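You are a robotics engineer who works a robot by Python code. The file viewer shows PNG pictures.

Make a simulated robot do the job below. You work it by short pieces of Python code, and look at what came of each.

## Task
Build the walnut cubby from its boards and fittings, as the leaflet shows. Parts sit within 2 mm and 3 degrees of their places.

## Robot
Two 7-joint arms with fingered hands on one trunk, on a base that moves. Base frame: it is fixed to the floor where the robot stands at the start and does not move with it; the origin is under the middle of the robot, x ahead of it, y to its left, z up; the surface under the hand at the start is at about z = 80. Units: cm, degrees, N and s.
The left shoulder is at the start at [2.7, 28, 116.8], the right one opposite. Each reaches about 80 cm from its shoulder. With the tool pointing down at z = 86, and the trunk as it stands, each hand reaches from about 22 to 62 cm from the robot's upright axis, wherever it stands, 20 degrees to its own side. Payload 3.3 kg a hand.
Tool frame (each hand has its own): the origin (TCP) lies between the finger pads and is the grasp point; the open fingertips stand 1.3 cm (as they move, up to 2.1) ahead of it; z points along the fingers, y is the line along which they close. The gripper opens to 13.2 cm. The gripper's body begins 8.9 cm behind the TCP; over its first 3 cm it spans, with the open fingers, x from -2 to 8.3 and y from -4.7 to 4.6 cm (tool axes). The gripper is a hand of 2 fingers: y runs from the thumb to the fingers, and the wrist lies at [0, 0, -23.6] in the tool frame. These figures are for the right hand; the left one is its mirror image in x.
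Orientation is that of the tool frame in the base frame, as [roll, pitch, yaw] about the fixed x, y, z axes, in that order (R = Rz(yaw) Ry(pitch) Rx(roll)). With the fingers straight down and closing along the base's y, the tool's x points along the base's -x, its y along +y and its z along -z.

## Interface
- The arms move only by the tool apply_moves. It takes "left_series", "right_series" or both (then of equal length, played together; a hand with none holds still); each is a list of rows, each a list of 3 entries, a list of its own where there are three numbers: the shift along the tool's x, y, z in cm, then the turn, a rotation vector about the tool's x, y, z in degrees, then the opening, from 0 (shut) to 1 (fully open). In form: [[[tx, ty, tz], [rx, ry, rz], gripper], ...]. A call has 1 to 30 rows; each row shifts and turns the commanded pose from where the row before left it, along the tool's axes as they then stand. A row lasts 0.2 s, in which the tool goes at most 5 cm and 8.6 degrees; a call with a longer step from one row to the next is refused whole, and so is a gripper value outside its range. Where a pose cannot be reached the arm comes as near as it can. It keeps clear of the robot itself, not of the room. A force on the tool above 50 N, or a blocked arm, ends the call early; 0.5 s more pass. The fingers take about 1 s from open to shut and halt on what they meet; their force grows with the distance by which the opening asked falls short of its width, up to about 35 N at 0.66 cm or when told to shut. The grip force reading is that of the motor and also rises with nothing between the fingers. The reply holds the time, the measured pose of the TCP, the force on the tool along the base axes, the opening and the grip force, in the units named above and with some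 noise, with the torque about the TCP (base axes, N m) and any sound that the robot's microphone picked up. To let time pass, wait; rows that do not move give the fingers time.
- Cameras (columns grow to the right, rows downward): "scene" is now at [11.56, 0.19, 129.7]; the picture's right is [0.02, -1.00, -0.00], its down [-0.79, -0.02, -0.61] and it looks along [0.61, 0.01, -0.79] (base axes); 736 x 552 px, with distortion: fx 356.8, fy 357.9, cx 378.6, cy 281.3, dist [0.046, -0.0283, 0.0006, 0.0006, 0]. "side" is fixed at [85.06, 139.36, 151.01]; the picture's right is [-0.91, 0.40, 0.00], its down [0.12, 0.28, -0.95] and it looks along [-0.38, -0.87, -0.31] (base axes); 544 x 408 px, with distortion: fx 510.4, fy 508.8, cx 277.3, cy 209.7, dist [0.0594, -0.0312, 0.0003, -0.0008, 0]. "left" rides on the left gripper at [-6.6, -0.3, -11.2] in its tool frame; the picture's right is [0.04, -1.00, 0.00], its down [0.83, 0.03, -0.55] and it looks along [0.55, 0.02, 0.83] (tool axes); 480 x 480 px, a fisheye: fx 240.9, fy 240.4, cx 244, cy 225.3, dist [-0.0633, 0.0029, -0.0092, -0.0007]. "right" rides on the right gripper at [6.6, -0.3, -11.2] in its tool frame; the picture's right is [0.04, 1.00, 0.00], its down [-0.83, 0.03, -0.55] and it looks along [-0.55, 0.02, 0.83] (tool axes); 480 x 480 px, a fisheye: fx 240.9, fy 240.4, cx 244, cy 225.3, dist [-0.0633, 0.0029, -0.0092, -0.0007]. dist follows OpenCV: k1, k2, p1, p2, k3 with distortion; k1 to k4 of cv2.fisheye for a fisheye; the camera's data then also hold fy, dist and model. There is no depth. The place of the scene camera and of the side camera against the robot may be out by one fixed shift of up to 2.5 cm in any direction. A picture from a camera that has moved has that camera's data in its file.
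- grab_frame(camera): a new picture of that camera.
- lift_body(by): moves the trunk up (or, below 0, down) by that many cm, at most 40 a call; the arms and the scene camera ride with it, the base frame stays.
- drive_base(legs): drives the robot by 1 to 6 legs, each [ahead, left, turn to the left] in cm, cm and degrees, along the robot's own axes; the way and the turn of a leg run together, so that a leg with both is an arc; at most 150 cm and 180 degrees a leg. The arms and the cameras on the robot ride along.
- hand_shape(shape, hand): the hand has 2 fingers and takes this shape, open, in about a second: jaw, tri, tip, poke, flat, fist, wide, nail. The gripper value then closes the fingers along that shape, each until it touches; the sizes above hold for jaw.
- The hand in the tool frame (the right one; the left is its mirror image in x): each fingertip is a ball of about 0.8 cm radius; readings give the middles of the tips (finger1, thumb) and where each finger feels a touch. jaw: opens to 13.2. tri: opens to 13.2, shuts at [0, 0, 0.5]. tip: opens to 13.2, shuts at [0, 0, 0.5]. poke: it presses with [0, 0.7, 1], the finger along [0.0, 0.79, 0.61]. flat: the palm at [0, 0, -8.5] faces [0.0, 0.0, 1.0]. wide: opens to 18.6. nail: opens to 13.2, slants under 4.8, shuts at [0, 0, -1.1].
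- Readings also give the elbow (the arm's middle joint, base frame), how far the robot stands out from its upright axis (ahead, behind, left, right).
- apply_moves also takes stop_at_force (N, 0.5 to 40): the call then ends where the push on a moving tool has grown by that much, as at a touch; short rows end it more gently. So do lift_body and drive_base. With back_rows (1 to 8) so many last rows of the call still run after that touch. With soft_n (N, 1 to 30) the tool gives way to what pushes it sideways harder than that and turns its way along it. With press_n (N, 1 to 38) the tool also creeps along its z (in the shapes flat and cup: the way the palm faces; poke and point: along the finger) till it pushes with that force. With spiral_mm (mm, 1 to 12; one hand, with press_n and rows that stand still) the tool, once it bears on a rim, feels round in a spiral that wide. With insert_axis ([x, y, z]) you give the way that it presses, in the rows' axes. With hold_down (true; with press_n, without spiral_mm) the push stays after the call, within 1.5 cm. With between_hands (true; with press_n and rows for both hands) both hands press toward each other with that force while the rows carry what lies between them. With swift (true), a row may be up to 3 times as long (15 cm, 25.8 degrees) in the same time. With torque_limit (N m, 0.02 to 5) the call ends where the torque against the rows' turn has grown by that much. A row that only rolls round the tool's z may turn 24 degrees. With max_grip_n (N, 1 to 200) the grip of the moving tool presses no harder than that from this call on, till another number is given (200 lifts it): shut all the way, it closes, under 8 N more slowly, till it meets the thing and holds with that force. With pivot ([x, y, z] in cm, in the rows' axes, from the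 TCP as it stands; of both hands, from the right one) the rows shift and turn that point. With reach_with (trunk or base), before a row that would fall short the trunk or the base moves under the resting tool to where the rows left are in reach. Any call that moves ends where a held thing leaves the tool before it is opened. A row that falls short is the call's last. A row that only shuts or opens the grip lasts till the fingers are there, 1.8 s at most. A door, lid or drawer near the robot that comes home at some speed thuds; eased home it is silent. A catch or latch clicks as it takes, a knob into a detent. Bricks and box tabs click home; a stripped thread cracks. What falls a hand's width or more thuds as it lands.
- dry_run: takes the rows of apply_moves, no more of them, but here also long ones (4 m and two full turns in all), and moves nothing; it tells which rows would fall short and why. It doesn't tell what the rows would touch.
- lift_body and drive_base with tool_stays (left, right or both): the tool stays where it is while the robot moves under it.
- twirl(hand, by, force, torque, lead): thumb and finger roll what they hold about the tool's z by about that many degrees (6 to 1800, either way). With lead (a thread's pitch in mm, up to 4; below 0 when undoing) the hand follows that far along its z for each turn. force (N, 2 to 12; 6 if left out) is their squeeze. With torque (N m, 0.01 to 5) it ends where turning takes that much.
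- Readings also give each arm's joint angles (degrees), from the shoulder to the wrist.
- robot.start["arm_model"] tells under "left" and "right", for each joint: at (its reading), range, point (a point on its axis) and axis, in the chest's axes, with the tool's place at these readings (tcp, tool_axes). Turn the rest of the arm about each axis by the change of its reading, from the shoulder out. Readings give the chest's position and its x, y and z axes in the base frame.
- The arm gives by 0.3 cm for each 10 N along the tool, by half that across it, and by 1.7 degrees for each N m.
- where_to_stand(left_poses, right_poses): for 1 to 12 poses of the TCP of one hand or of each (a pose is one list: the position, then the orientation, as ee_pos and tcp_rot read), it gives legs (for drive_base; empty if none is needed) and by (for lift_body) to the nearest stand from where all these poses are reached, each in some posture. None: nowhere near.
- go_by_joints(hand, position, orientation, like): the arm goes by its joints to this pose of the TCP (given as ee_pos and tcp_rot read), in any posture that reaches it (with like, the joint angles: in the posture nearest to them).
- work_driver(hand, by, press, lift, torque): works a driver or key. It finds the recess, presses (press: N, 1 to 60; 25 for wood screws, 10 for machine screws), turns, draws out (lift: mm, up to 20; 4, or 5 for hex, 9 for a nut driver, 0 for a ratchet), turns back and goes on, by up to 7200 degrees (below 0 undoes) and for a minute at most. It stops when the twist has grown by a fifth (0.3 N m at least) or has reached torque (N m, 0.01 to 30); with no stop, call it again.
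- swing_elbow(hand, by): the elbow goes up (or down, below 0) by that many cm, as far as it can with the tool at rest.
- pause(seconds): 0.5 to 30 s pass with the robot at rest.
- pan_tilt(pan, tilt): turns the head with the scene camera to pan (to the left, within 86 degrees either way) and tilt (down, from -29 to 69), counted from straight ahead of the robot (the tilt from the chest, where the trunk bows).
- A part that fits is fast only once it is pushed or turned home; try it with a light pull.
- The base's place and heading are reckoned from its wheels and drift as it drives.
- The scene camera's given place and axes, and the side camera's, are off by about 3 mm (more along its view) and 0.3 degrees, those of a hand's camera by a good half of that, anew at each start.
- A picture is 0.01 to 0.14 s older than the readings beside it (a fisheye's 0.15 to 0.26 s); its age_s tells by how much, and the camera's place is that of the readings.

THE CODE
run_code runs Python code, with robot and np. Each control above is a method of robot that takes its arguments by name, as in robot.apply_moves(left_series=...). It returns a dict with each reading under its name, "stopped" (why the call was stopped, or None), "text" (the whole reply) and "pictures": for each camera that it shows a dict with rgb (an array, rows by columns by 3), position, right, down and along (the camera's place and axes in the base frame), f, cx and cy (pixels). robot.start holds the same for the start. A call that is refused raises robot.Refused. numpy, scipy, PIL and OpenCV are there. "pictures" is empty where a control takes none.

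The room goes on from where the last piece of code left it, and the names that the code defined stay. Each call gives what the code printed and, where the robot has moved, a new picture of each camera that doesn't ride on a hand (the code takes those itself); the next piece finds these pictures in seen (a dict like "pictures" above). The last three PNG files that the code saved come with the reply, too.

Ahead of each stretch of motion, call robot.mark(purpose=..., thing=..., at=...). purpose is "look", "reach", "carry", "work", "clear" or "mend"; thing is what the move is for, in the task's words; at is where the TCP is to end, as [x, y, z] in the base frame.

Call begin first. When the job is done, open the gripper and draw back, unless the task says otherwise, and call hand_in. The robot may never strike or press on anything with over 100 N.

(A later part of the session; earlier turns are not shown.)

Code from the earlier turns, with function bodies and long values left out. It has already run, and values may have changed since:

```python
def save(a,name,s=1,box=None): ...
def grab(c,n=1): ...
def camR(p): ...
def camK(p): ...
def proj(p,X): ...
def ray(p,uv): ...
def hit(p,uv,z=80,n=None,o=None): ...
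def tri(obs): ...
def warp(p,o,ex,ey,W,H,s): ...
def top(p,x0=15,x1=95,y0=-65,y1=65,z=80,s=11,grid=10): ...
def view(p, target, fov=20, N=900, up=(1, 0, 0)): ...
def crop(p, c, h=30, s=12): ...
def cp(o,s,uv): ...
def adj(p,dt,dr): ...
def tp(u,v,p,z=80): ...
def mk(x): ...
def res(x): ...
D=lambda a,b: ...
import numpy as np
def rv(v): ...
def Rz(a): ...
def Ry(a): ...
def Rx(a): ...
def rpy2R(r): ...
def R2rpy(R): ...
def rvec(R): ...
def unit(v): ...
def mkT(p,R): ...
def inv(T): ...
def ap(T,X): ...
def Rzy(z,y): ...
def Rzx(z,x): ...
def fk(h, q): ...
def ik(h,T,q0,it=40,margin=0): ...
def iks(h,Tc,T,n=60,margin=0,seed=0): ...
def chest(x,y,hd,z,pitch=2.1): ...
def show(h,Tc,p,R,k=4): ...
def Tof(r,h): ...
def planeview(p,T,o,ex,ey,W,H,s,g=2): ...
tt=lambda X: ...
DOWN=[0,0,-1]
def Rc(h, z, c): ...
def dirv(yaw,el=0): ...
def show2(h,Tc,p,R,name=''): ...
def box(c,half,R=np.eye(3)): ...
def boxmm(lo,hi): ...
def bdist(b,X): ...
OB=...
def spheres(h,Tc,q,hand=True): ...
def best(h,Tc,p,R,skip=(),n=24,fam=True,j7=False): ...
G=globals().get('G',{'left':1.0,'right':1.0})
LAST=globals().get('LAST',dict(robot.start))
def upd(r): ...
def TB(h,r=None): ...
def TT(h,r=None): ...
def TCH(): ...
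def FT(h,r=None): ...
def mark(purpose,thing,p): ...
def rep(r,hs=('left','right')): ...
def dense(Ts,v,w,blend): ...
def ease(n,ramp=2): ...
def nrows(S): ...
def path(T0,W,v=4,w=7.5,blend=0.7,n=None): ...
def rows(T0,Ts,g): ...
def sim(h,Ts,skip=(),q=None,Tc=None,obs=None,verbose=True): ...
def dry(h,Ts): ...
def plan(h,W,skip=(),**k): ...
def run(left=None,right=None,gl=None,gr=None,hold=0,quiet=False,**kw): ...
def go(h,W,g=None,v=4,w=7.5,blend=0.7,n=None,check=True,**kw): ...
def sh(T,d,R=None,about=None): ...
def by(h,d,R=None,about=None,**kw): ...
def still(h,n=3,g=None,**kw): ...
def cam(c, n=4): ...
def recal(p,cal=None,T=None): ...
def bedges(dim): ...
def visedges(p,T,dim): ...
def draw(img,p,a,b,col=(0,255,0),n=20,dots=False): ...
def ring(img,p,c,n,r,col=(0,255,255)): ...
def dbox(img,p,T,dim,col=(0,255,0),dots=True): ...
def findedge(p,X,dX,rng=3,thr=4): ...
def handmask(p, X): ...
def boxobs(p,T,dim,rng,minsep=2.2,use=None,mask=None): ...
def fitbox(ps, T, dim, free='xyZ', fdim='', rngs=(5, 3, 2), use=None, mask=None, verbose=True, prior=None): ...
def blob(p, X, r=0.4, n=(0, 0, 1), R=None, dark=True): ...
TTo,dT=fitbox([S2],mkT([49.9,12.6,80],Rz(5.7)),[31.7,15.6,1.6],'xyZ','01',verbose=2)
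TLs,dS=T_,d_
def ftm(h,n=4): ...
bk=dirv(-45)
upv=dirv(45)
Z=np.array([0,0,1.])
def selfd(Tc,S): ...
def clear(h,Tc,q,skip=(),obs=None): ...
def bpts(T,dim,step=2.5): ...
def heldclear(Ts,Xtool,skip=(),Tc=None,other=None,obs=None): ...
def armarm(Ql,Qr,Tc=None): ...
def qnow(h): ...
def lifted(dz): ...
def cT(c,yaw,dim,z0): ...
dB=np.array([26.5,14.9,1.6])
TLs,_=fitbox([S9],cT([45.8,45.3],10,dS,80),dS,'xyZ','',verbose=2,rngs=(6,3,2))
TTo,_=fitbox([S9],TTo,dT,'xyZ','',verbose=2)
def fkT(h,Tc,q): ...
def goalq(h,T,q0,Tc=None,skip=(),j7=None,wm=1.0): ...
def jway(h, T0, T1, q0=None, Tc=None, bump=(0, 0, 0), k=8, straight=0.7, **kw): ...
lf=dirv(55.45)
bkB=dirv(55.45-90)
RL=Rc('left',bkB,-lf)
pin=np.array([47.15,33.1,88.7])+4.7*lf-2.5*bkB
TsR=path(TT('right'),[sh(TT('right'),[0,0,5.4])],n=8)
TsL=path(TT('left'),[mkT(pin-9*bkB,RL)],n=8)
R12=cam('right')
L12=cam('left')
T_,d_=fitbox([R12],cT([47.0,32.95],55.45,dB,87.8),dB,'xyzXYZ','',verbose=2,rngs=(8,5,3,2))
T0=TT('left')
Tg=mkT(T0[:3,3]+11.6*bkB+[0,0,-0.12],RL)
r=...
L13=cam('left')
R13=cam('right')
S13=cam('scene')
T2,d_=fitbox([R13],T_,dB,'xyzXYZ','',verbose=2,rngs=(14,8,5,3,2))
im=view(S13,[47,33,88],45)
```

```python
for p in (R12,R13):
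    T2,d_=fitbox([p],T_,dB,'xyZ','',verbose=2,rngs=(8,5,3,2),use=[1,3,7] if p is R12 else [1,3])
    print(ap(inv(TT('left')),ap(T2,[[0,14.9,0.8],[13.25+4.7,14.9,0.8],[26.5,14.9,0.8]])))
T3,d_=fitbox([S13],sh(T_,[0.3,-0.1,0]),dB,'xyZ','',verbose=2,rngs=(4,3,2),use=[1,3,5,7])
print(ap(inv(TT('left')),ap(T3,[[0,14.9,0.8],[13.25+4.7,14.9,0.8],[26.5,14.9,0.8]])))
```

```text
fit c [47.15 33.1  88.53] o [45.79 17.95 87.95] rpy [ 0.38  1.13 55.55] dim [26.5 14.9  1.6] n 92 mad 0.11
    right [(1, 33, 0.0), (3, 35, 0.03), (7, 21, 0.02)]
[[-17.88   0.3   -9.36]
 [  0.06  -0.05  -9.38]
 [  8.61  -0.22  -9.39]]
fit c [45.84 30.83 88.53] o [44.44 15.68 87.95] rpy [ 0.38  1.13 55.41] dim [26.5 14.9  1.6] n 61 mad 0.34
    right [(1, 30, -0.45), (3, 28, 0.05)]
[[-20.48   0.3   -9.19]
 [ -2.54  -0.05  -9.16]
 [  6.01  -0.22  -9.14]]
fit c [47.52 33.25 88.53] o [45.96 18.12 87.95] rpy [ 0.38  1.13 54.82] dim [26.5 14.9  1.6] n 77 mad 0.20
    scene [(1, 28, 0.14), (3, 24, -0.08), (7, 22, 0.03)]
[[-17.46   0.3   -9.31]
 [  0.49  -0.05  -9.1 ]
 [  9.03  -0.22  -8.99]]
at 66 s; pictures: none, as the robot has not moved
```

```python
r=still('left',1,g=0,quiet=True);r=still('left',3);rep(r,'right')
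if r['left_opening']>1.0:
    mark("clear","bottom board",[47,30,100])
    r=still('right',3,g=0.86);rep(r,'left')
L14=cam('left');R14=cam('right');S14=cam('scene')
T3,d_=fitbox([S14,R14],sh(T_,[0.2,-0.1,0]),dB,'xyzXYZ','',verbose=2,rngs=(5,3,2),use=[1,3,5,7],mask=lambda p,X:np.ones(len(X),bool) if p['name']=='scene' else X[:,1]<36)
save(L14,'a.png',1.2)
```

```text
t 68.5 stopped: None chest z 116.89 {'left_mean force': [-0.49, 0.94, -0.01], 'left_touch': [[-0.05, 0.96, 0.36], [0.0, -0.6, 0.43]], 'right_mean force': [0.36, -1.35, -3.39], 'right_touch': [[0.0, 7.41, -0.5], [-0.04, -7.61, -0.51]], "left joints allow a turn about the tool's z of": [260.0, -170.0]}
  left p [51.37 35.8  88.52] z [0.824, -0.566, -0.002] y [0.001, -0.001, 1.0] F [-1.   1.5 -0.6] M [0.09 0.04 0.02] open 1.32 gf 35.5 tips [[0.03, 1.4, 0.39], [-0.04, -1.04, 0.38]] q [38, 15, -66, 78, 0, 8, 38]
t 68.5 stopped: None chest z 116.89 {'left_mean force': [-0.49, 0.94, -0.01], 'left_touch': [[-0.05, 0.96, 0.36], [0.0, -0.6, 0.43]], 'right_mean force': [0.36, -1.35, -3.39], 'right_touch': [[0.0, 7.41, -0.5], [-0.04, -7.61, -0.51]], "left joints allow a turn about the tool's z of": [260.0, -170.0]}
  right p [47.21 33.04 88.89] z [0.0, -0.0, -1.0] y [-0.824, 0.566, -0.0] F [ 1.8 -1.  -3.4] M [ 0.01 -0.05 -0.05] open 13.82 gf 34.9 tips [[0.0, 7.91, 0.13], [0.01, -8.12, 0.06]] q [113, -4, -124, 73, -61, 30, 48]
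t 70.3 stopped: None chest z 116.89 {'left_mean force': [0.09, 0.36, 0.35], 'left_touch': [[0.03, 0.93, 0.38], [-0.01, -0.72, 0.49]], 'right_mean force': [0.04, -0.31, -0.9], "right joints allow a turn about the tool's z of": [130.0, -240.0]}
  right p [47.23 33.03 88.84] z [-0.003, 0.002, -1.0] y [-0.826, 0.564, 0.003] F [-0.   1.   0.2] M [-0.02 -0.02  0.04] open 16.03 gf 0.0 tips [[-0.06, 8.78, -0.39], [-0.04, -8.87, -0.48]] q [113, -4, -124, 73, -61, 30, 48]
t 70.3 stopped: None chest z 116.89 {'left_mean force': [0.09, 0.36, 0.35], 'left_touch': [[0.03, 0.93, 0.38], [-0.01, -0.72, 0.49]], 'right_mean force': [0.04, -0.31, -0.9], "right joints allow a turn about the tool's z of": [130.0, -240.0]}
  left p [51.22 35.89 88.44] z [0.823, -0.568, 0.002] y [-0.004, -0.003, 1.0] F [0.1 0.5 0.5] M [ 0.09 -0.17  0.01] open 1.32 gf 35.0 tips [[0.03, 1.4, 0.39], [-0.07, -1.25, 0.36]] q [37, 15, -66, 78, 1, 9, 38]
fit c [48.54 34.72 88.16] o [46.56 19.64 88.94] rpy [-2.83  5.25 53.04] dim [26.5 14.9  1.6] n 73 mad 0.18
    scene [(1, 16, 0.42), (3, 11, -0.12), (7, 22, -0.0)]
    right [(1, 14, -0.37), (3, 4, -0.41)]
at 70 s; pictures: scene, side, a.png
```

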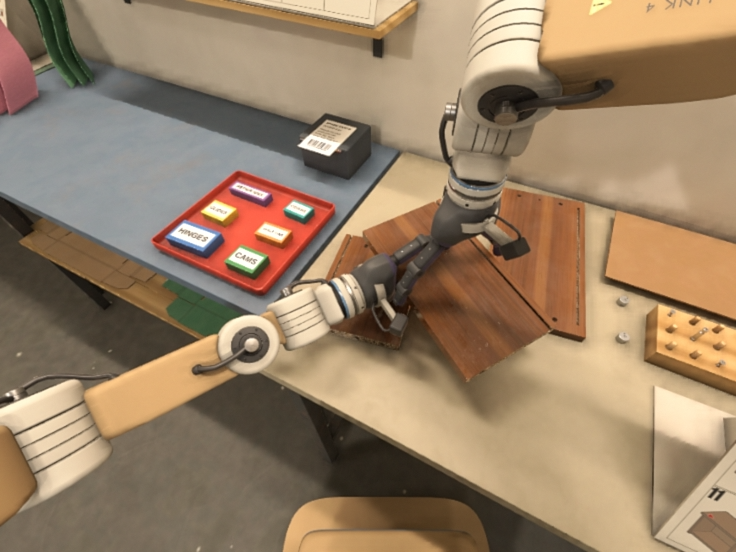

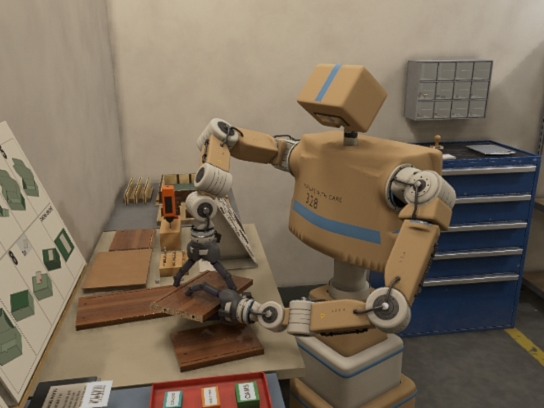

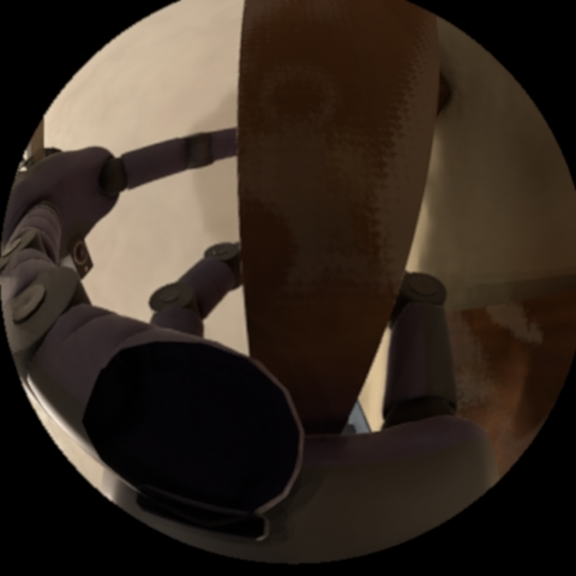

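```python
T0=TT('right')
r=go('right',[sh(T0,[0,0,3]),sh(T0,np.array([0,0,13])-6*lf)],v=2.5,check=False);rep(r,'left')
ftm('left',2)
L15=cam('left');R15=cam('right');S15=cam('scene');D15=cam('side')
T3,d_=fitbox([R15],sh(T_,[0.2,-0.1,-0.2],rv(bkB*3)),dB,'xyzXYZ','',verbose=2,rngs=(8,5,3,2),use=[1,3,5,7])
im=view(R15,[47,33,88],100,up=lf);dbox(im['rgb'],im,T3,d_);save(im,'a.png');save(L15,'b.png',1.4)
```

```text
t 73.0 stopped: None chest z 116.89 {'left_touch': [[0.03, 0.95, 0.45], [0.04, -0.69, 0.42]], "right joints allow a turn about the tool's z of": [120.0, -240.0]}
  right p [ 43.76  28.12 101.69] z [-0.001, 0.001, -1.0] y [-0.825, 0.565, 0.002] F [ 0.2  0.1 -0.3] M [0.01 0.02 0.03] open 16.03 gf 0.0 tips [[-0.06, 8.78, -0.39], [-0.04, -8.87, -0.48]] q [130, 7, -112, 91, -72, 38, 52]
t 73.0 stopped: None chest z 116.89 {'left_touch': [[0.03, 0.95, 0.45], [0.04, -0.69, 0.42]], "right joints allow a turn about the tool's z of": [120.0, -240.0]}
  left p [51.23 35.87 88.44] z [0.823, -0.568, 0.002] y [-0.004, -0.003, 1.0] F [-0.6  0.6  0.3] M [ 0.09 -0.13 -0.05] open 1.32 gf 35.0 tips [[0.03, 1.4, 0.39], [-0.07, -1.25, 0.36]] q [38, 15, -66, 78, 1, 9, 38]
left mean F [-0.02 -0.    0.06] M [ 0.1  -0.19  0.01] [[-0.05, 0.94, 0.43], [0.07, -0.7, 0.46]]
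fit c [47.04 32.91 88.08] o [45.75 17.87 86.16] rpy [-0.29 -5.05 55.51] dim [26.5 14.9  1.6] n 124 mad 0.15
    right [(1, 38, 0.0), (3, 37, -0.03), (5, 21, 0.03), (7, 22, 0.02)]
at 74 s; pictures: scene, side, a.png, b.png
```

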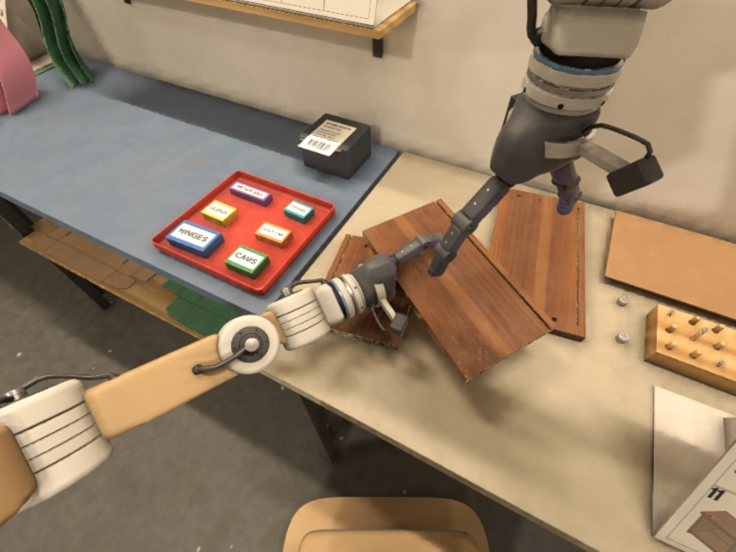

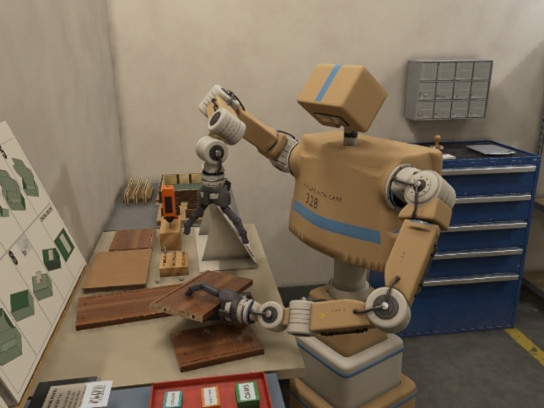

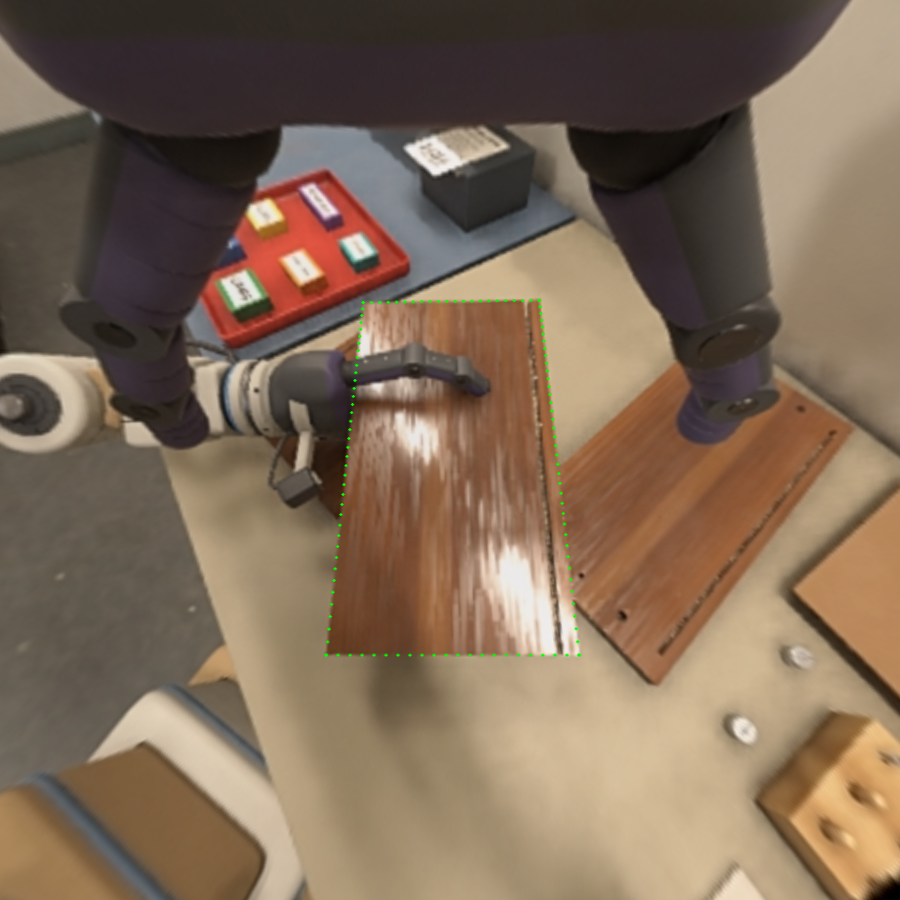

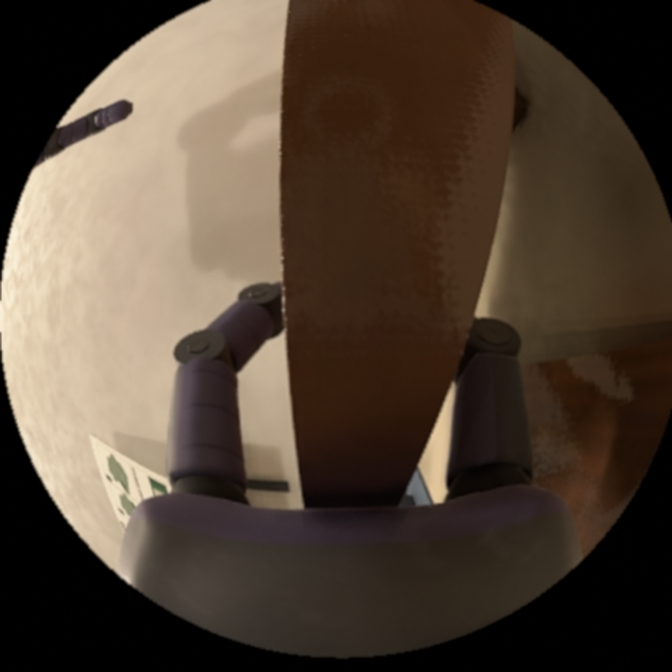

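```python
r=upd(robot.pause(seconds=4))
R16=cam('right');T4,d_=fitbox([R16],T3,dB,'xyzXYZ','',verbose=1,rngs=(3,2),use=[1,3,5,7])
HB=inv(TT('left'))@T4; print(HB.round(3))     # bottom in the left tool
XB=bpts(HB,dB)
T0=TT('left')
Tpark=mkT([47,56,103],Rc('left',dirv(-12),-Z))
Wl=[sh(T0,[-1,3,7]),mkT([48.5,47,100],Rc('left',dirv(-25),unit(-dirv(65)-Z*0.8))),Tpark]
TsL=plan('left',Wl);heldclear(TsL,XB,other={'right':qnow('right')});print(min(ap(T,XB)[:,2].min() for T in TsL))
ql=sim('left',TsL,verbose=False)[0][-1]
cS=ap(TLs,dS/2);yawS=R2rpy(TLs[:3,:3])[2]
Wp=np.array([35.5,32.3,0]);cS2=Wp+7.85*upv+1.1*bk
for hd in (36,40):
    Tc=chest(3.05,22.14,hd,116.9);D=Tc@inv(TCH());print(hd,(D@Tpark)[:3,3])
    T0=D@TT('right');Tg=mkT([cS[0],cS[1],85.5],Rc('right',DOWN,dirv(yawS)))
    A=path(T0,jway('right',T0,Tg,Tc=Tc,j7=-90)+[sh(Tg,[0,0,-4.6])]);Q,E,c=sim('right',A,Tc=Tc);armarm(ql,Q,Tc)
    B=path(A[-1],[sh(Tg,[0,0,-3])]+[mkT((cS+(cS2-cS)*f)*[1,1,0]+82.5*Z,Rc('right',DOWN,dirv(yawS-145*f))) for f in (0.33,0.66,1)]);Q,E,c=sim('right',B,Tc=Tc,q=Q[-1])
```

```text
fit c [47.04 32.91 88.08] o [45.75 17.86 86.15] rpy [-0.24 -5.06 55.51] dim [26.5 14.9  1.6] n 125 mad 0.15
[[  1.    -0.    -0.08 -17.94]
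 [  0.08  -0.     1.    -2.21]
 [ -0.    -1.    -0.     5.71]
 [  0.     0.     0.     1.  ]]
sim left n 16 err 0.0@1 clear 4.3 table@0 margin 31 j4@15 qend [ 49.  48. -69. 113.  12. -19. -31.]
  dry: every row is in reach
held {'table': (4.1, 12), 'table2': (4.7, 13), 'tray': (0.4, 14)}
84.08089647427238
36 [ 39.49  64.1  103.04]
sim right n 20 err 0.0@18 clear 9.6 table@19 margin 1 j3@14 qend [  99.  -19. -146.   46.  -45.   43.  -75.]
arm-arm 15.9@19
sim right n 22 err 0.0@21 clear 9.5 leaf@21 margin 2 j3@0 qend [  92.    7. -100.   81.  -80.    2.   65.]
40 [ 36.48  66.54 103.04]
sim right n 19 err 0.0@17 clear 9.6 table@18 margin 1 j3@15 qend [ 104.  -12. -146.   59.  -40.   37.  -67.]
arm-arm 19.2@18
sim right n 22 err 0.0@21 clear 10.2 table@0 margin 2 j3@0 qend [  97.   12. -108.   91.  -73.    5.   73.]
at 78 s; pictures: scene, side
```

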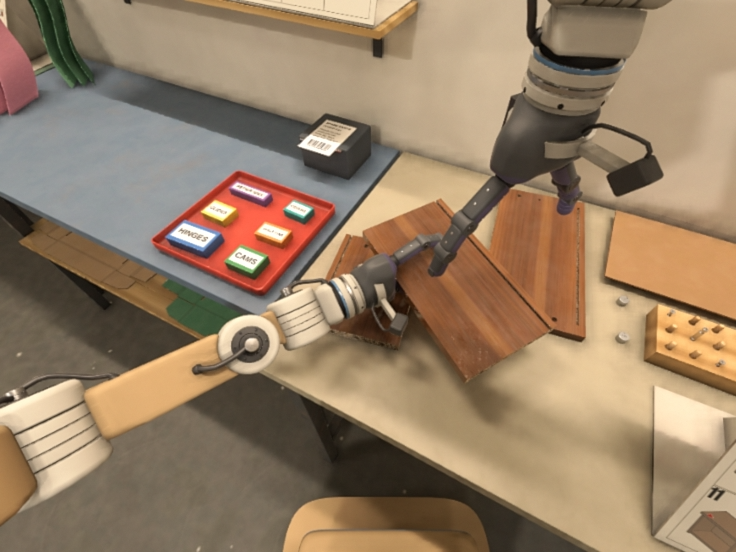

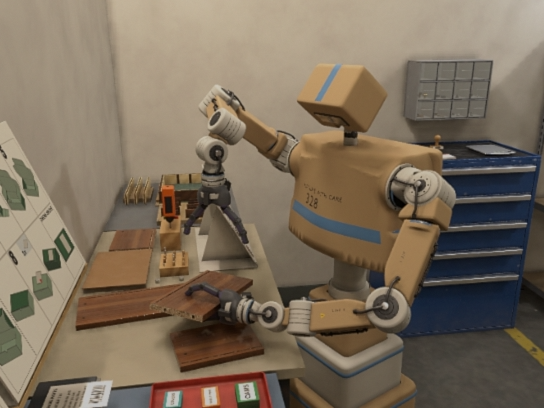

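```python
lib=r'''
def spheres(h,Tc,q,op=None):
    p,R,P,W=fk(h,q);P=ap(Tc,P);p=ap(Tc,p);R=Tc[:3,:3]@R;s=1 if h=='right' else -1
    S=[];rad=[]
    for t in np.linspace(0,1,5): S.append(P[:,1]*(1-t)+P[:,3]*t);rad.append(6)
    for t in np.linspace(0.2,1,5): S.append(P[:,3]*(1-t)+P[:,4]*t);rad.append(5.2)
    S.append(P[:,5]);rad.append(5.5)
    o=LAST[h+'_opening']/2+0.8;k=4.7+0.17*o
    for v,r in [([0,0,-18],4),([0,2.3,-11.5],2.8),([0,-2.3,-11.5],2.8),([7*s,0,-12],1.9),([0,k,-4.2],1.1),([0,-k,-4.2],1.1)]:
        S.append(p+R@np.array(v,float));rad.append(r)
    return np.stack(S,1),np.array(rad)
'''
open('lib7.py','w').write(lib);exec(lib)
T0=TT('left')
Tpark=mkT([47,56,107],Rc('left',dirv(-12),-Z))
Wl=[sh(T0,[-1,4,6]),mkT([48.5,48,102],Rc('left',dirv(-25),unit(-dirv(65)-Z*0.8))),Tpark]
TsL=path(T0,Wl,v=3,w=6);heldclear(TsL,XB,other={'right':qnow('right')})
mark("carry","bottom board",Tpark[:3,3])
r=run(left=TsL)
if not r['stopped']:
    mark("reach","left side board",[cS[0],cS[1],81])
    r=upd(robot.drive_base(legs=[[0,0,14]]));rep(r);print(r['robot x, y, heading'])
    S17=cam('scene');TLs,_=fitbox([S17],TLs,dS,'xyZ','01',verbose=2);fitbox([S17],TTo,dT,'xyZ','',verbose=1)
```

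```text
held {'tray': (4.3, 17)}
t 83.1 stopped: None chest z 116.99 {'left_touch': [[0.0, 1.0, 0.39], [0.05, -0.62, 0.42]], "left joints allow a turn about the tool's z of": [150.0, -210.0]}
  left p [ 47.17  56.07 107.13] z [0.979, -0.206, -0.004] y [-0.206, -0.978, 0.006] F [ 0.6 -0.3 -5.2] M [-0.01 -0.09 -0.01] open 1.32 gf 35.3 tips [[0.03, 1.4, 0.39], [0.04, -1.12, 0.37]] q [56, 50, -67, 118, 5, -25, -25]
t 84.7 stopped: None chest z 116.8 {'left_touch': [[0.03, 0.94, 0.47], [0.0, -0.54, 0.42]]}
  left p [ 37.65  65.64 107.11] z [0.999, 0.035, -0.007] y [0.035, -0.999, 0.001] F [-0.2  0.2 -4. ] M [-0.   -0.08  0.01] open 1.32 gf 35.2 tips [[0.03, 1.4, 0.39], [0.04, -1.12, 0.37]] q [56, 50, -67, 118, 5, -25, -25]
  right p [ 40.97  37.95 101.71] z [-0.002, 0.001, -1.0] y [-0.938, 0.347, 0.002] F [-1.  -0.6  0.3] M [0.05 0.   0.02] open 16.03 gf 0.1 tips [[-0.06, 8.78, -0.39], [-0.04, -8.87, -0.48]] q [130, 7, -112, 91, -72, 38, 52]
[8.03, 20.54, 26.2]
fit c [45.83 45.71 80.8 ] o [37.37 36.78 80.  ] rpy [0.  0.  9.9] dim [19.74 14.68  1.6 ] n 122 mad 0.09
    scene [(0, 29, 0.01), (3, 29, 0.01), (4, 22, -0.08), (5, 19, 0.16), (7, 18, 0.01)]
fit c [65.28 22.15 80.8 ] o [50.43 12.49 80.  ] rpy [0.   0.   6.63] dim [31.72 15.76  1.6 ] n 164 mad 0.27
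at 85 s; pictures: scene, side
```

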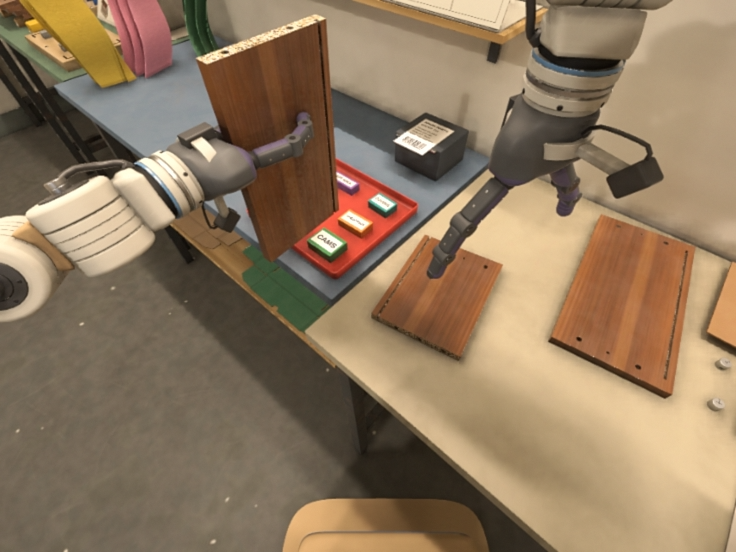

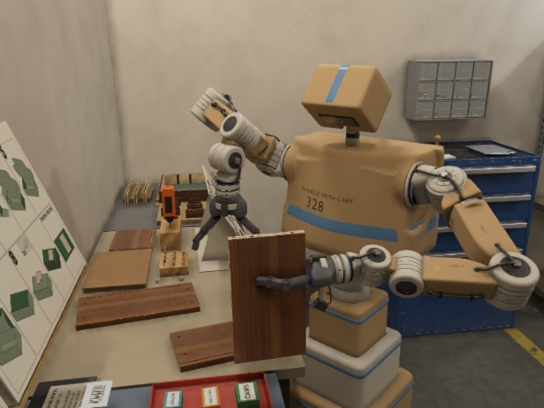

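```python
cS=ap(TLs,np.array([19.74,14.68,1.6])/2);yawS=9.9
Tg=mkT([cS[0],cS[1],86.5],Rc('right',DOWN,dirv(yawS)))
W_=jway('right',TT('right'),Tg,j7=-90)
Ts=plan('right',W_);r=run(right=Ts,gr=0.89)
R18=cam('right');T_,d_=fitbox([R18],TLs,[19.74,14.8,1.6],'xyZ','01',verbose=2)
im=view(R18,[46,46,82],115,up=dirv(10));dbox(im['rgb'],im,T_,d_);save(im,'a.png')
```

```text
sim right n 18 err 0.0@16 clear 8.4 tray@17 margin 1 j3@15 qend [ 112.  -13. -146.   62.  -39.   44.  -65.]
  dry: every row is in reach
t 89.4 stopped: None chest z 116.67 {'left_touch': [[-0.04, 0.94, 0.36], [0.02, -0.6, 0.37]], "right joints allow a turn about the tool's z of": [270.0, -110.0]}
  right p [45.79 45.48 86.49] z [-0.003, -0.002, -1.0] y [0.172, -0.985, 0.002] F [-0.4  0.1 -0.1] M [0.01 0.   0.06] open 16.58 gf 0.2 tips [[-0.01, 9.08, -0.47], [-0.07, -9.09, -0.74]] q [108, -10, -130, 57, -60, 35, -80]
fit c [45.82 45.65 80.8 ] o [37.32 36.55 80.  ] rpy [0.   0.   9.98] dim [19.9  14.98  1.6 ] n 107 mad 0.11
    right [(1, 29, 0.03), (3, 29, -0.01), (5, 22, 0.01), (7, 22, -0.0)]
at 89 s; pictures: scene, side, a.png
```

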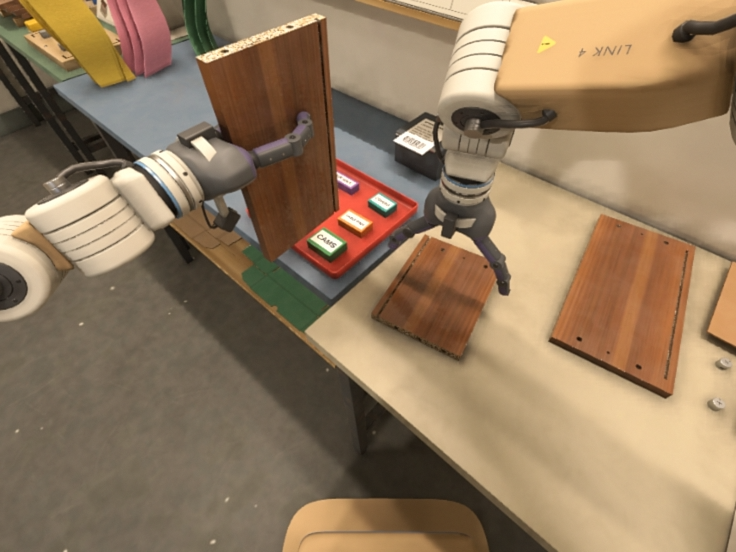

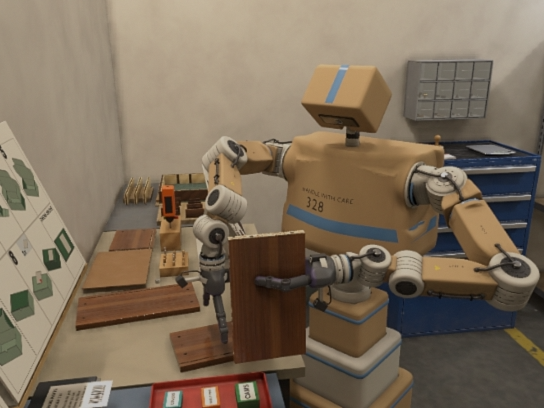

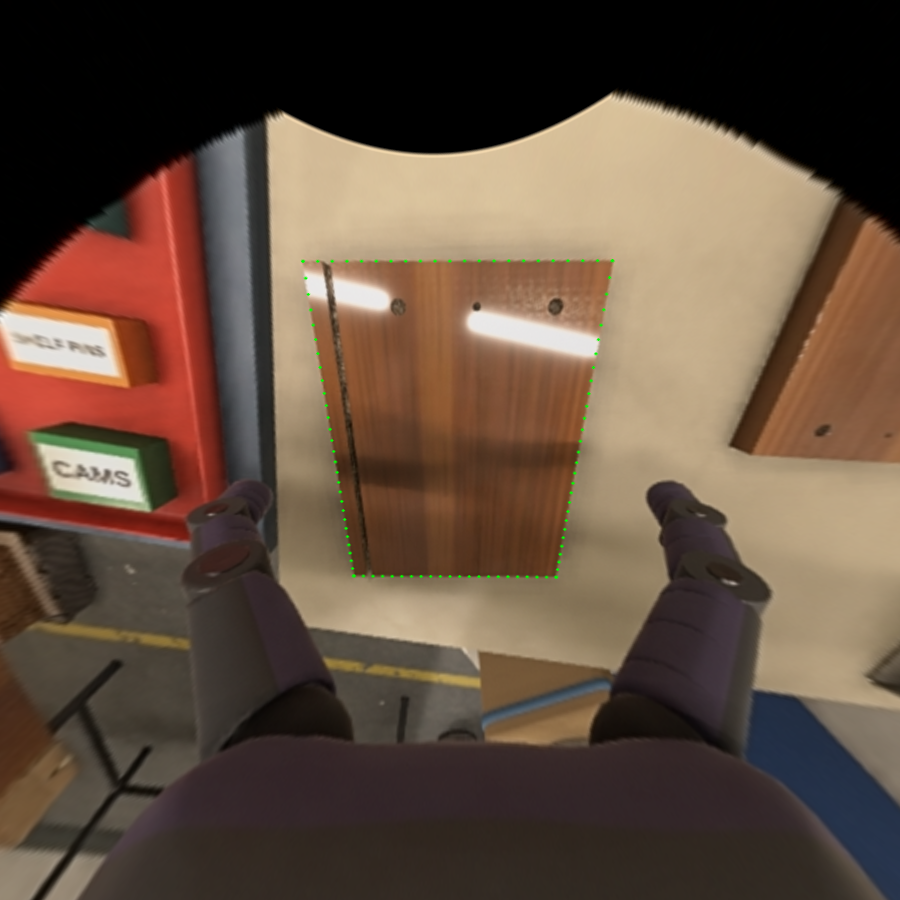

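```python
TLs,dS=T_,d_
for y in (2.45,6.45,10.45):
    X=blob(R18,ap(TLs,[17.9,y,1.6]),0.4 if y!=6.45 else 0.25);print(ap(inv(TLs),X))
cS=np.array([45.76,45.66,80.82]);yawS=9.98
r=go('right',mkT(cS,Rc('right',DOWN,dirv(yawS))),g=0.88,v=1.8,check=False,stop_at_force=4,quiet=True)
if not r['stopped']:
    r=still('right',1,g=0,quiet=True);r=still('right',2)
    cS2=Wp+8.0*upv+1.05*bk
    mark("carry","left side board",cS2+81*Z)
    r=by('right',[0,0,1.0],n=4,hold=3,check=False)
    B=[mkT((cS+(cS2-cS)*f)*[1,1,0]+TT('right')[2,3]*Z,Rc('right',DOWN,dirv(yawS-144.98*f))) for f in (0.33,0.66,1)]
    Ts=plan('right',B,w=6)
    heldclear(Ts,bpts(inv(TT('right'))@sh(TLs,[0,0,1]),dS),obs=dict(top=box(ap(TTo,dT/2),dT/2,TTo[:3,:3]),tray=OB['tray']))
```

```text
[17.93  2.43  1.6 ]
[17.91  6.48  1.6 ]
[17.92 10.45  1.6 ]
t 93.9 stopped: None chest z 116.67 {'left_mean force': [0.12, -0.23, -3.64], 'left_touch': [[0.02, 1.0, 0.46], [0.03, -0.6, 0.43]], 'right_mean force': [-0.43, -1.35, 2.81], 'right_touch': [[0.06, 7.68, -0.42], [0.03, -7.42, -0.54]], "right joints allow a turn about the tool's z of": [120.0, -100.0]}
  right p [45.88 45.84 81.02] z [0.005, 0.003, -1.0] y [0.168, -0.986, -0.002] F [-0.7 -1.7  2.2] M [ 0.05 -0.01 -0.06] open 13.9 gf 34.8 tips [[-0.01, 8.1, 0.11], [0.03, -8.06, 0.08]] q [99, -12, -131, 50, -59, 30, -82]
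t 95.5 stopped: None chest z 116.66 {'left_mean force': [0.08, 0.18, -3.96], 'left_touch': [[-0.01, 0.93, 0.43], [0.01, -0.59, 0.42]], 'right_mean force': [0.01, -0.15, -2.84], 'right_touch': [[-0.01, 7.44, -0.52], [0.01, -7.44, -0.36]], "right joints allow a turn about the tool's z of": [140.0, -100.0]}
  right p [45.74 45.92 81.81] z [0.005, 0.001, -1.0] y [0.17, -0.985, -0.0] F [-0.1  0.1 -2.6] M [-0.    0.01 -0.02] open 13.89 gf 34.6 tips [[-0.01, 8.1, 0.11], [0.03, -8.06, 0.08]] q [100, -11, -130, 51, -60, 31, -82]
sim right n 26 err 0.0@1 clear 4.9 table@4 margin 1 j5@25 qend [ 89.  11. -96.  85. -83.  -2.  68.]
  dry: every row is in reach
held {'top': (0.5, 18), 'tray': (4.4, 8)}
at 96 s; pictures: scene, side
```

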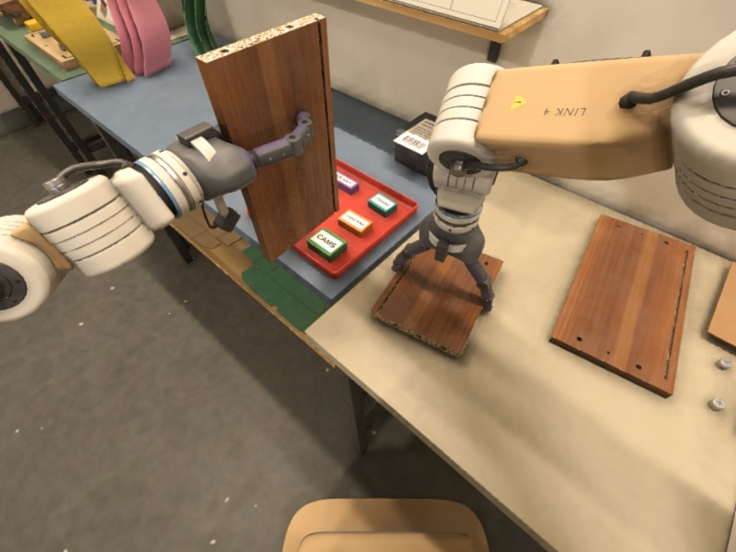

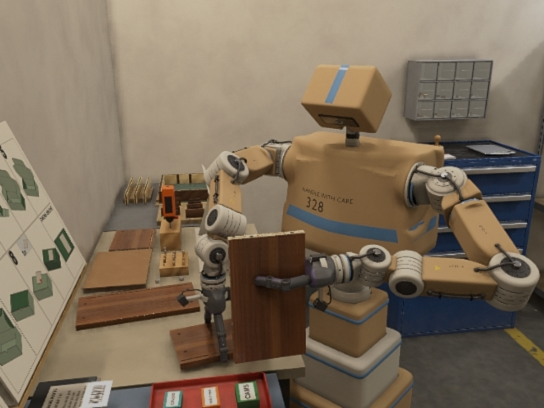

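```python
zz=TT('right')[2,3]
B=[mkT([44,44,zz],Rc('right',DOWN,dirv(yawS-48))),mkT([41.8,41.5,zz],Rc('right',DOWN,dirv(yawS-100))),mkT([41.2,39,zz],Rc('right',DOWN,dirv(yawS-130))),mkT([cS2[0],cS2[1],zz-0.2],Rc('right',DOWN,dirv(-135))),mkT([cS2[0],cS2[1],80.95],Rc('right',DOWN,dirv(-135)))]
Ts=path(TT('right'),B,v=1.5,w=6)
heldclear(Ts,bpts(inv(TT('right'))@sh(TLs,[0,0,1]),dS),obs=dict(top=box(ap(TTo,dT/2),dT/2,TTo[:3,:3])))
r=run(right=Ts,hold=2)
if not r['stopped']:
    mark("clear","left side board",[42,35,92])
    r=still('right',2,g=0.88,quiet=True)
    r=go('right',[sh(TT('right'),[0,0,6])],v=2.5,check=False)
    R19=cam('right');S19=cam('scene')
    TLs,d_=fitbox([R19],cT(cS2,-135,dS,80),dS,'xyZ','01',verbose=2);fitbox([S19],TLs,dS,'xyZ','01',verbose=2)
    im=view(R19,[42,37,82],115,up=dirv(45));dbox(im['rgb'],im,TLs,d_);save(im,'a.png')
```

```text
held {'top': (2.3, 18)}
t 101.3 stopped: None chest z 117.07 {'left_mean force': [0.26, 0.09, -4.03], 'left_touch': [[0.06, 0.95, 0.35], [0.07, -0.6, 0.35]], 'right_mean force': [0.09, -0.09, -1.32], 'right_touch': [[0.04, 7.66, -0.42], [0.0, -7.36, -0.37]], "right joints allow a turn about the tool's z of": [100.0, -260.0]}
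  right p [41.81 37.01 81.2 ] z [0.002, 0.0, -1.0] y [-0.711, 0.703, -0.002] F [-0.7 -0.8  0.2] M [-0.06 -0.07 -0.05] open 13.89 gf 35.0 tips [[-0.01, 8.1, 0.11], [0.03, -8.06, 0.08]] q [97, 10, -112, 90, -69, 5, 74]
t 104.8 stopped: None chest z 116.64 {'left_touch': [[0.02, 0.99, 0.41], [-0.05, -0.56, 0.32]], "right joints allow a turn about the tool's z of": [100.0, -260.0]}
  right p [41.92 37.26 86.96] z [0.002, 0.002, -1.0] y [-0.711, 0.703, 0.0] F [0.4 1.  0.3] M [0.03 0.06 0.  ] open 16.44 gf 0.1 tips [[0.08, 8.87, -0.51], [-0.01, -9.04, -0.62]] q [108, 10, -111, 94, -70, 14, 77]
fit c [42.01 37.1  80.8 ] o [43.67 49.49 80.  ] rpy [   0.     0.  -134.6] dim [19.98 15.04  1.6 ] n 106 mad 0.14
    right [(1, 29, 0.03), (3, 29, -0.03), (5, 22, 0.02), (7, 21, 0.03)]
fit c [42.09 37.18 80.8 ] o [43.8  49.39 80.  ] rpy [   0.      0.   -134.74] dim [19.74 14.75  1.6 ] n 93 mad 0.08
    scene [(0, 25, -0.01), (3, 28, -0.01), (5, 13, -0.01), (6, 22, -0.0)]
at 105 s; pictures: scene, side, a.png
```

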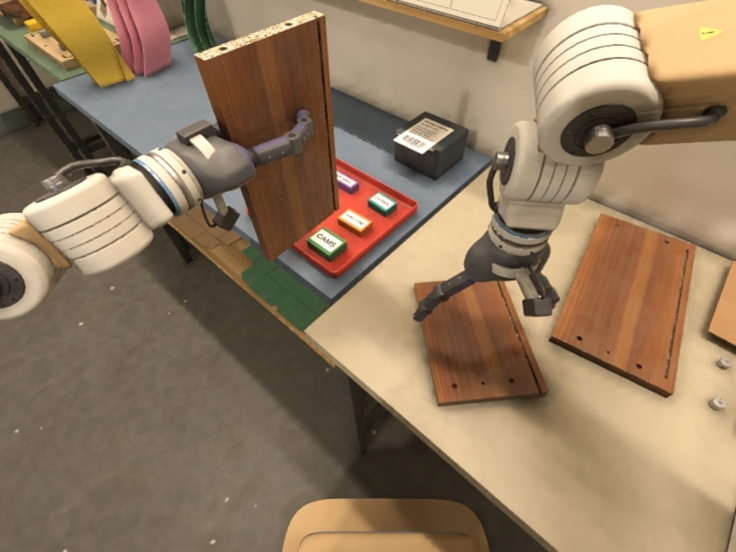

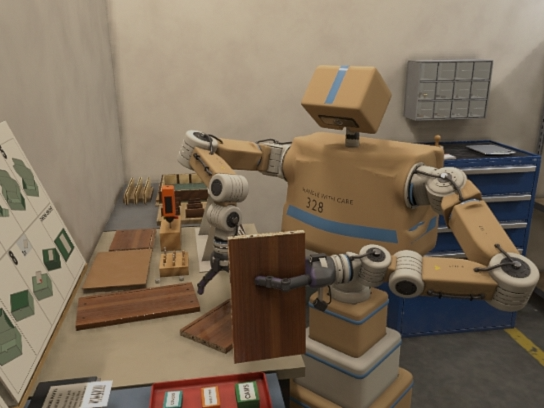

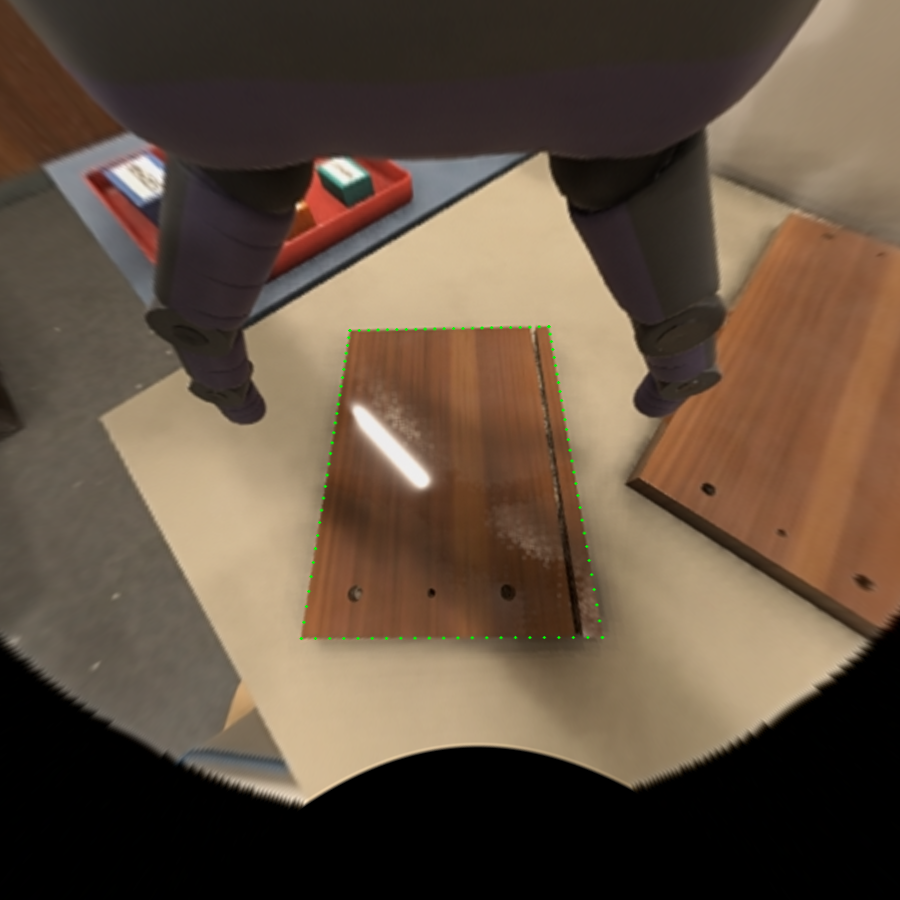

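```python
mark("carry","bottom board",[41,15,98])
r=upd(robot.drive_base(legs=[[0,0,-14]]))
r=upd(robot.lift_body(by=13,tool_stays='left'));rep(r);print(r['robot x, y, heading'])
r=upd(robot.hand_shape(shape='tip',hand='right'));G['right']=1.0
r=upd(robot.pan_tilt(pan=-22,tilt=58))
S20=cam('scene',6);R20=cam('right');L20=cam('left');D20=cam('side')
fitbox([S20],TLs,dS,'xyZ','01',verbose=2);fitbox([R20],TLs,dS,'xyZ','01',verbose=2);fitbox([S20],TTo,dT,'xyZ','01',verbose=2);fitbox([R20],TTo,dT,'xyZ','01',verbose=2);
```

```text
t 108.7 stopped: None chest z 129.47 {'left_touch': [[0.02, 1.0, 0.38], [0.0, -0.64, 0.39]]}
  left p [ 47.25  55.96 107.04] z [0.978, -0.21, -0.007] y [-0.21, -0.978, 0.001] F [-0.1  0.2 -4.3] M [-0.02 -0.04  0.  ] open 1.32 gf 35.3 tips [[0.03, 1.4, 0.39], [0.04, -1.12, 0.37]] q [41, 43, -73, 102, 21, -9, -38]
  right p [44.48 27.28 99.85] z [0.001, -0.001, -1.0] y [-0.52, 0.854, -0.002] F [-0.3  0.7 -0.3] M [-0.01 -0.03  0.01] open 16.44 gf 0.0 tips [[0.08, 8.87, -0.51], [-0.01, -9.04, -0.62]] q [97, 12, -98, 89, -84, 6, 71]
[7.77, 20.72, 12.3]
fit c [42.06 37.28 80.8 ] o [43.71 49.83 80.  ] rpy [   0.      0.   -134.67] dim [20.18 15.31  1.6 ] n 90 mad 0.05
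    scene [(0, 27, 0.0), (3, 28, -0.01), (5, 22, 0.0), (6, 8, 0.04)]
fit c [41.7  36.88 80.8 ] o [43.35 49.17 80.  ] rpy [   0.      0.   -134.67] dim [19.8  14.95  1.6 ] n 99 mad 0.12
    right [(1, 26, -0.04), (3, 27, 0.02), (5, 21, 0.06), (6, 20, -0.03)]
fit c [66.2  22.07 80.8 ] o [50.83 12.35 80.  ] rpy [0.   0.   6.52] dim [32.76 15.82  1.6 ] n 129 mad 0.09
    scene [(1, 49, -0.01), (2, 36, 0.01), (4, 23, -0.0), (7, 16, -0.08)]
fit c [66.06 21.71 80.8 ] o [50.25 11.89 80.  ] rpy [0.   0.   6.62] dim [33.68 15.87  1.6 ] n 117 mad 0.13
    right [(1, 33, -0.0), (3, 50, 0.01), (4, 23, 0.04), (7, 6, 0.04)]
at 111 s; pictures: scene, side
```

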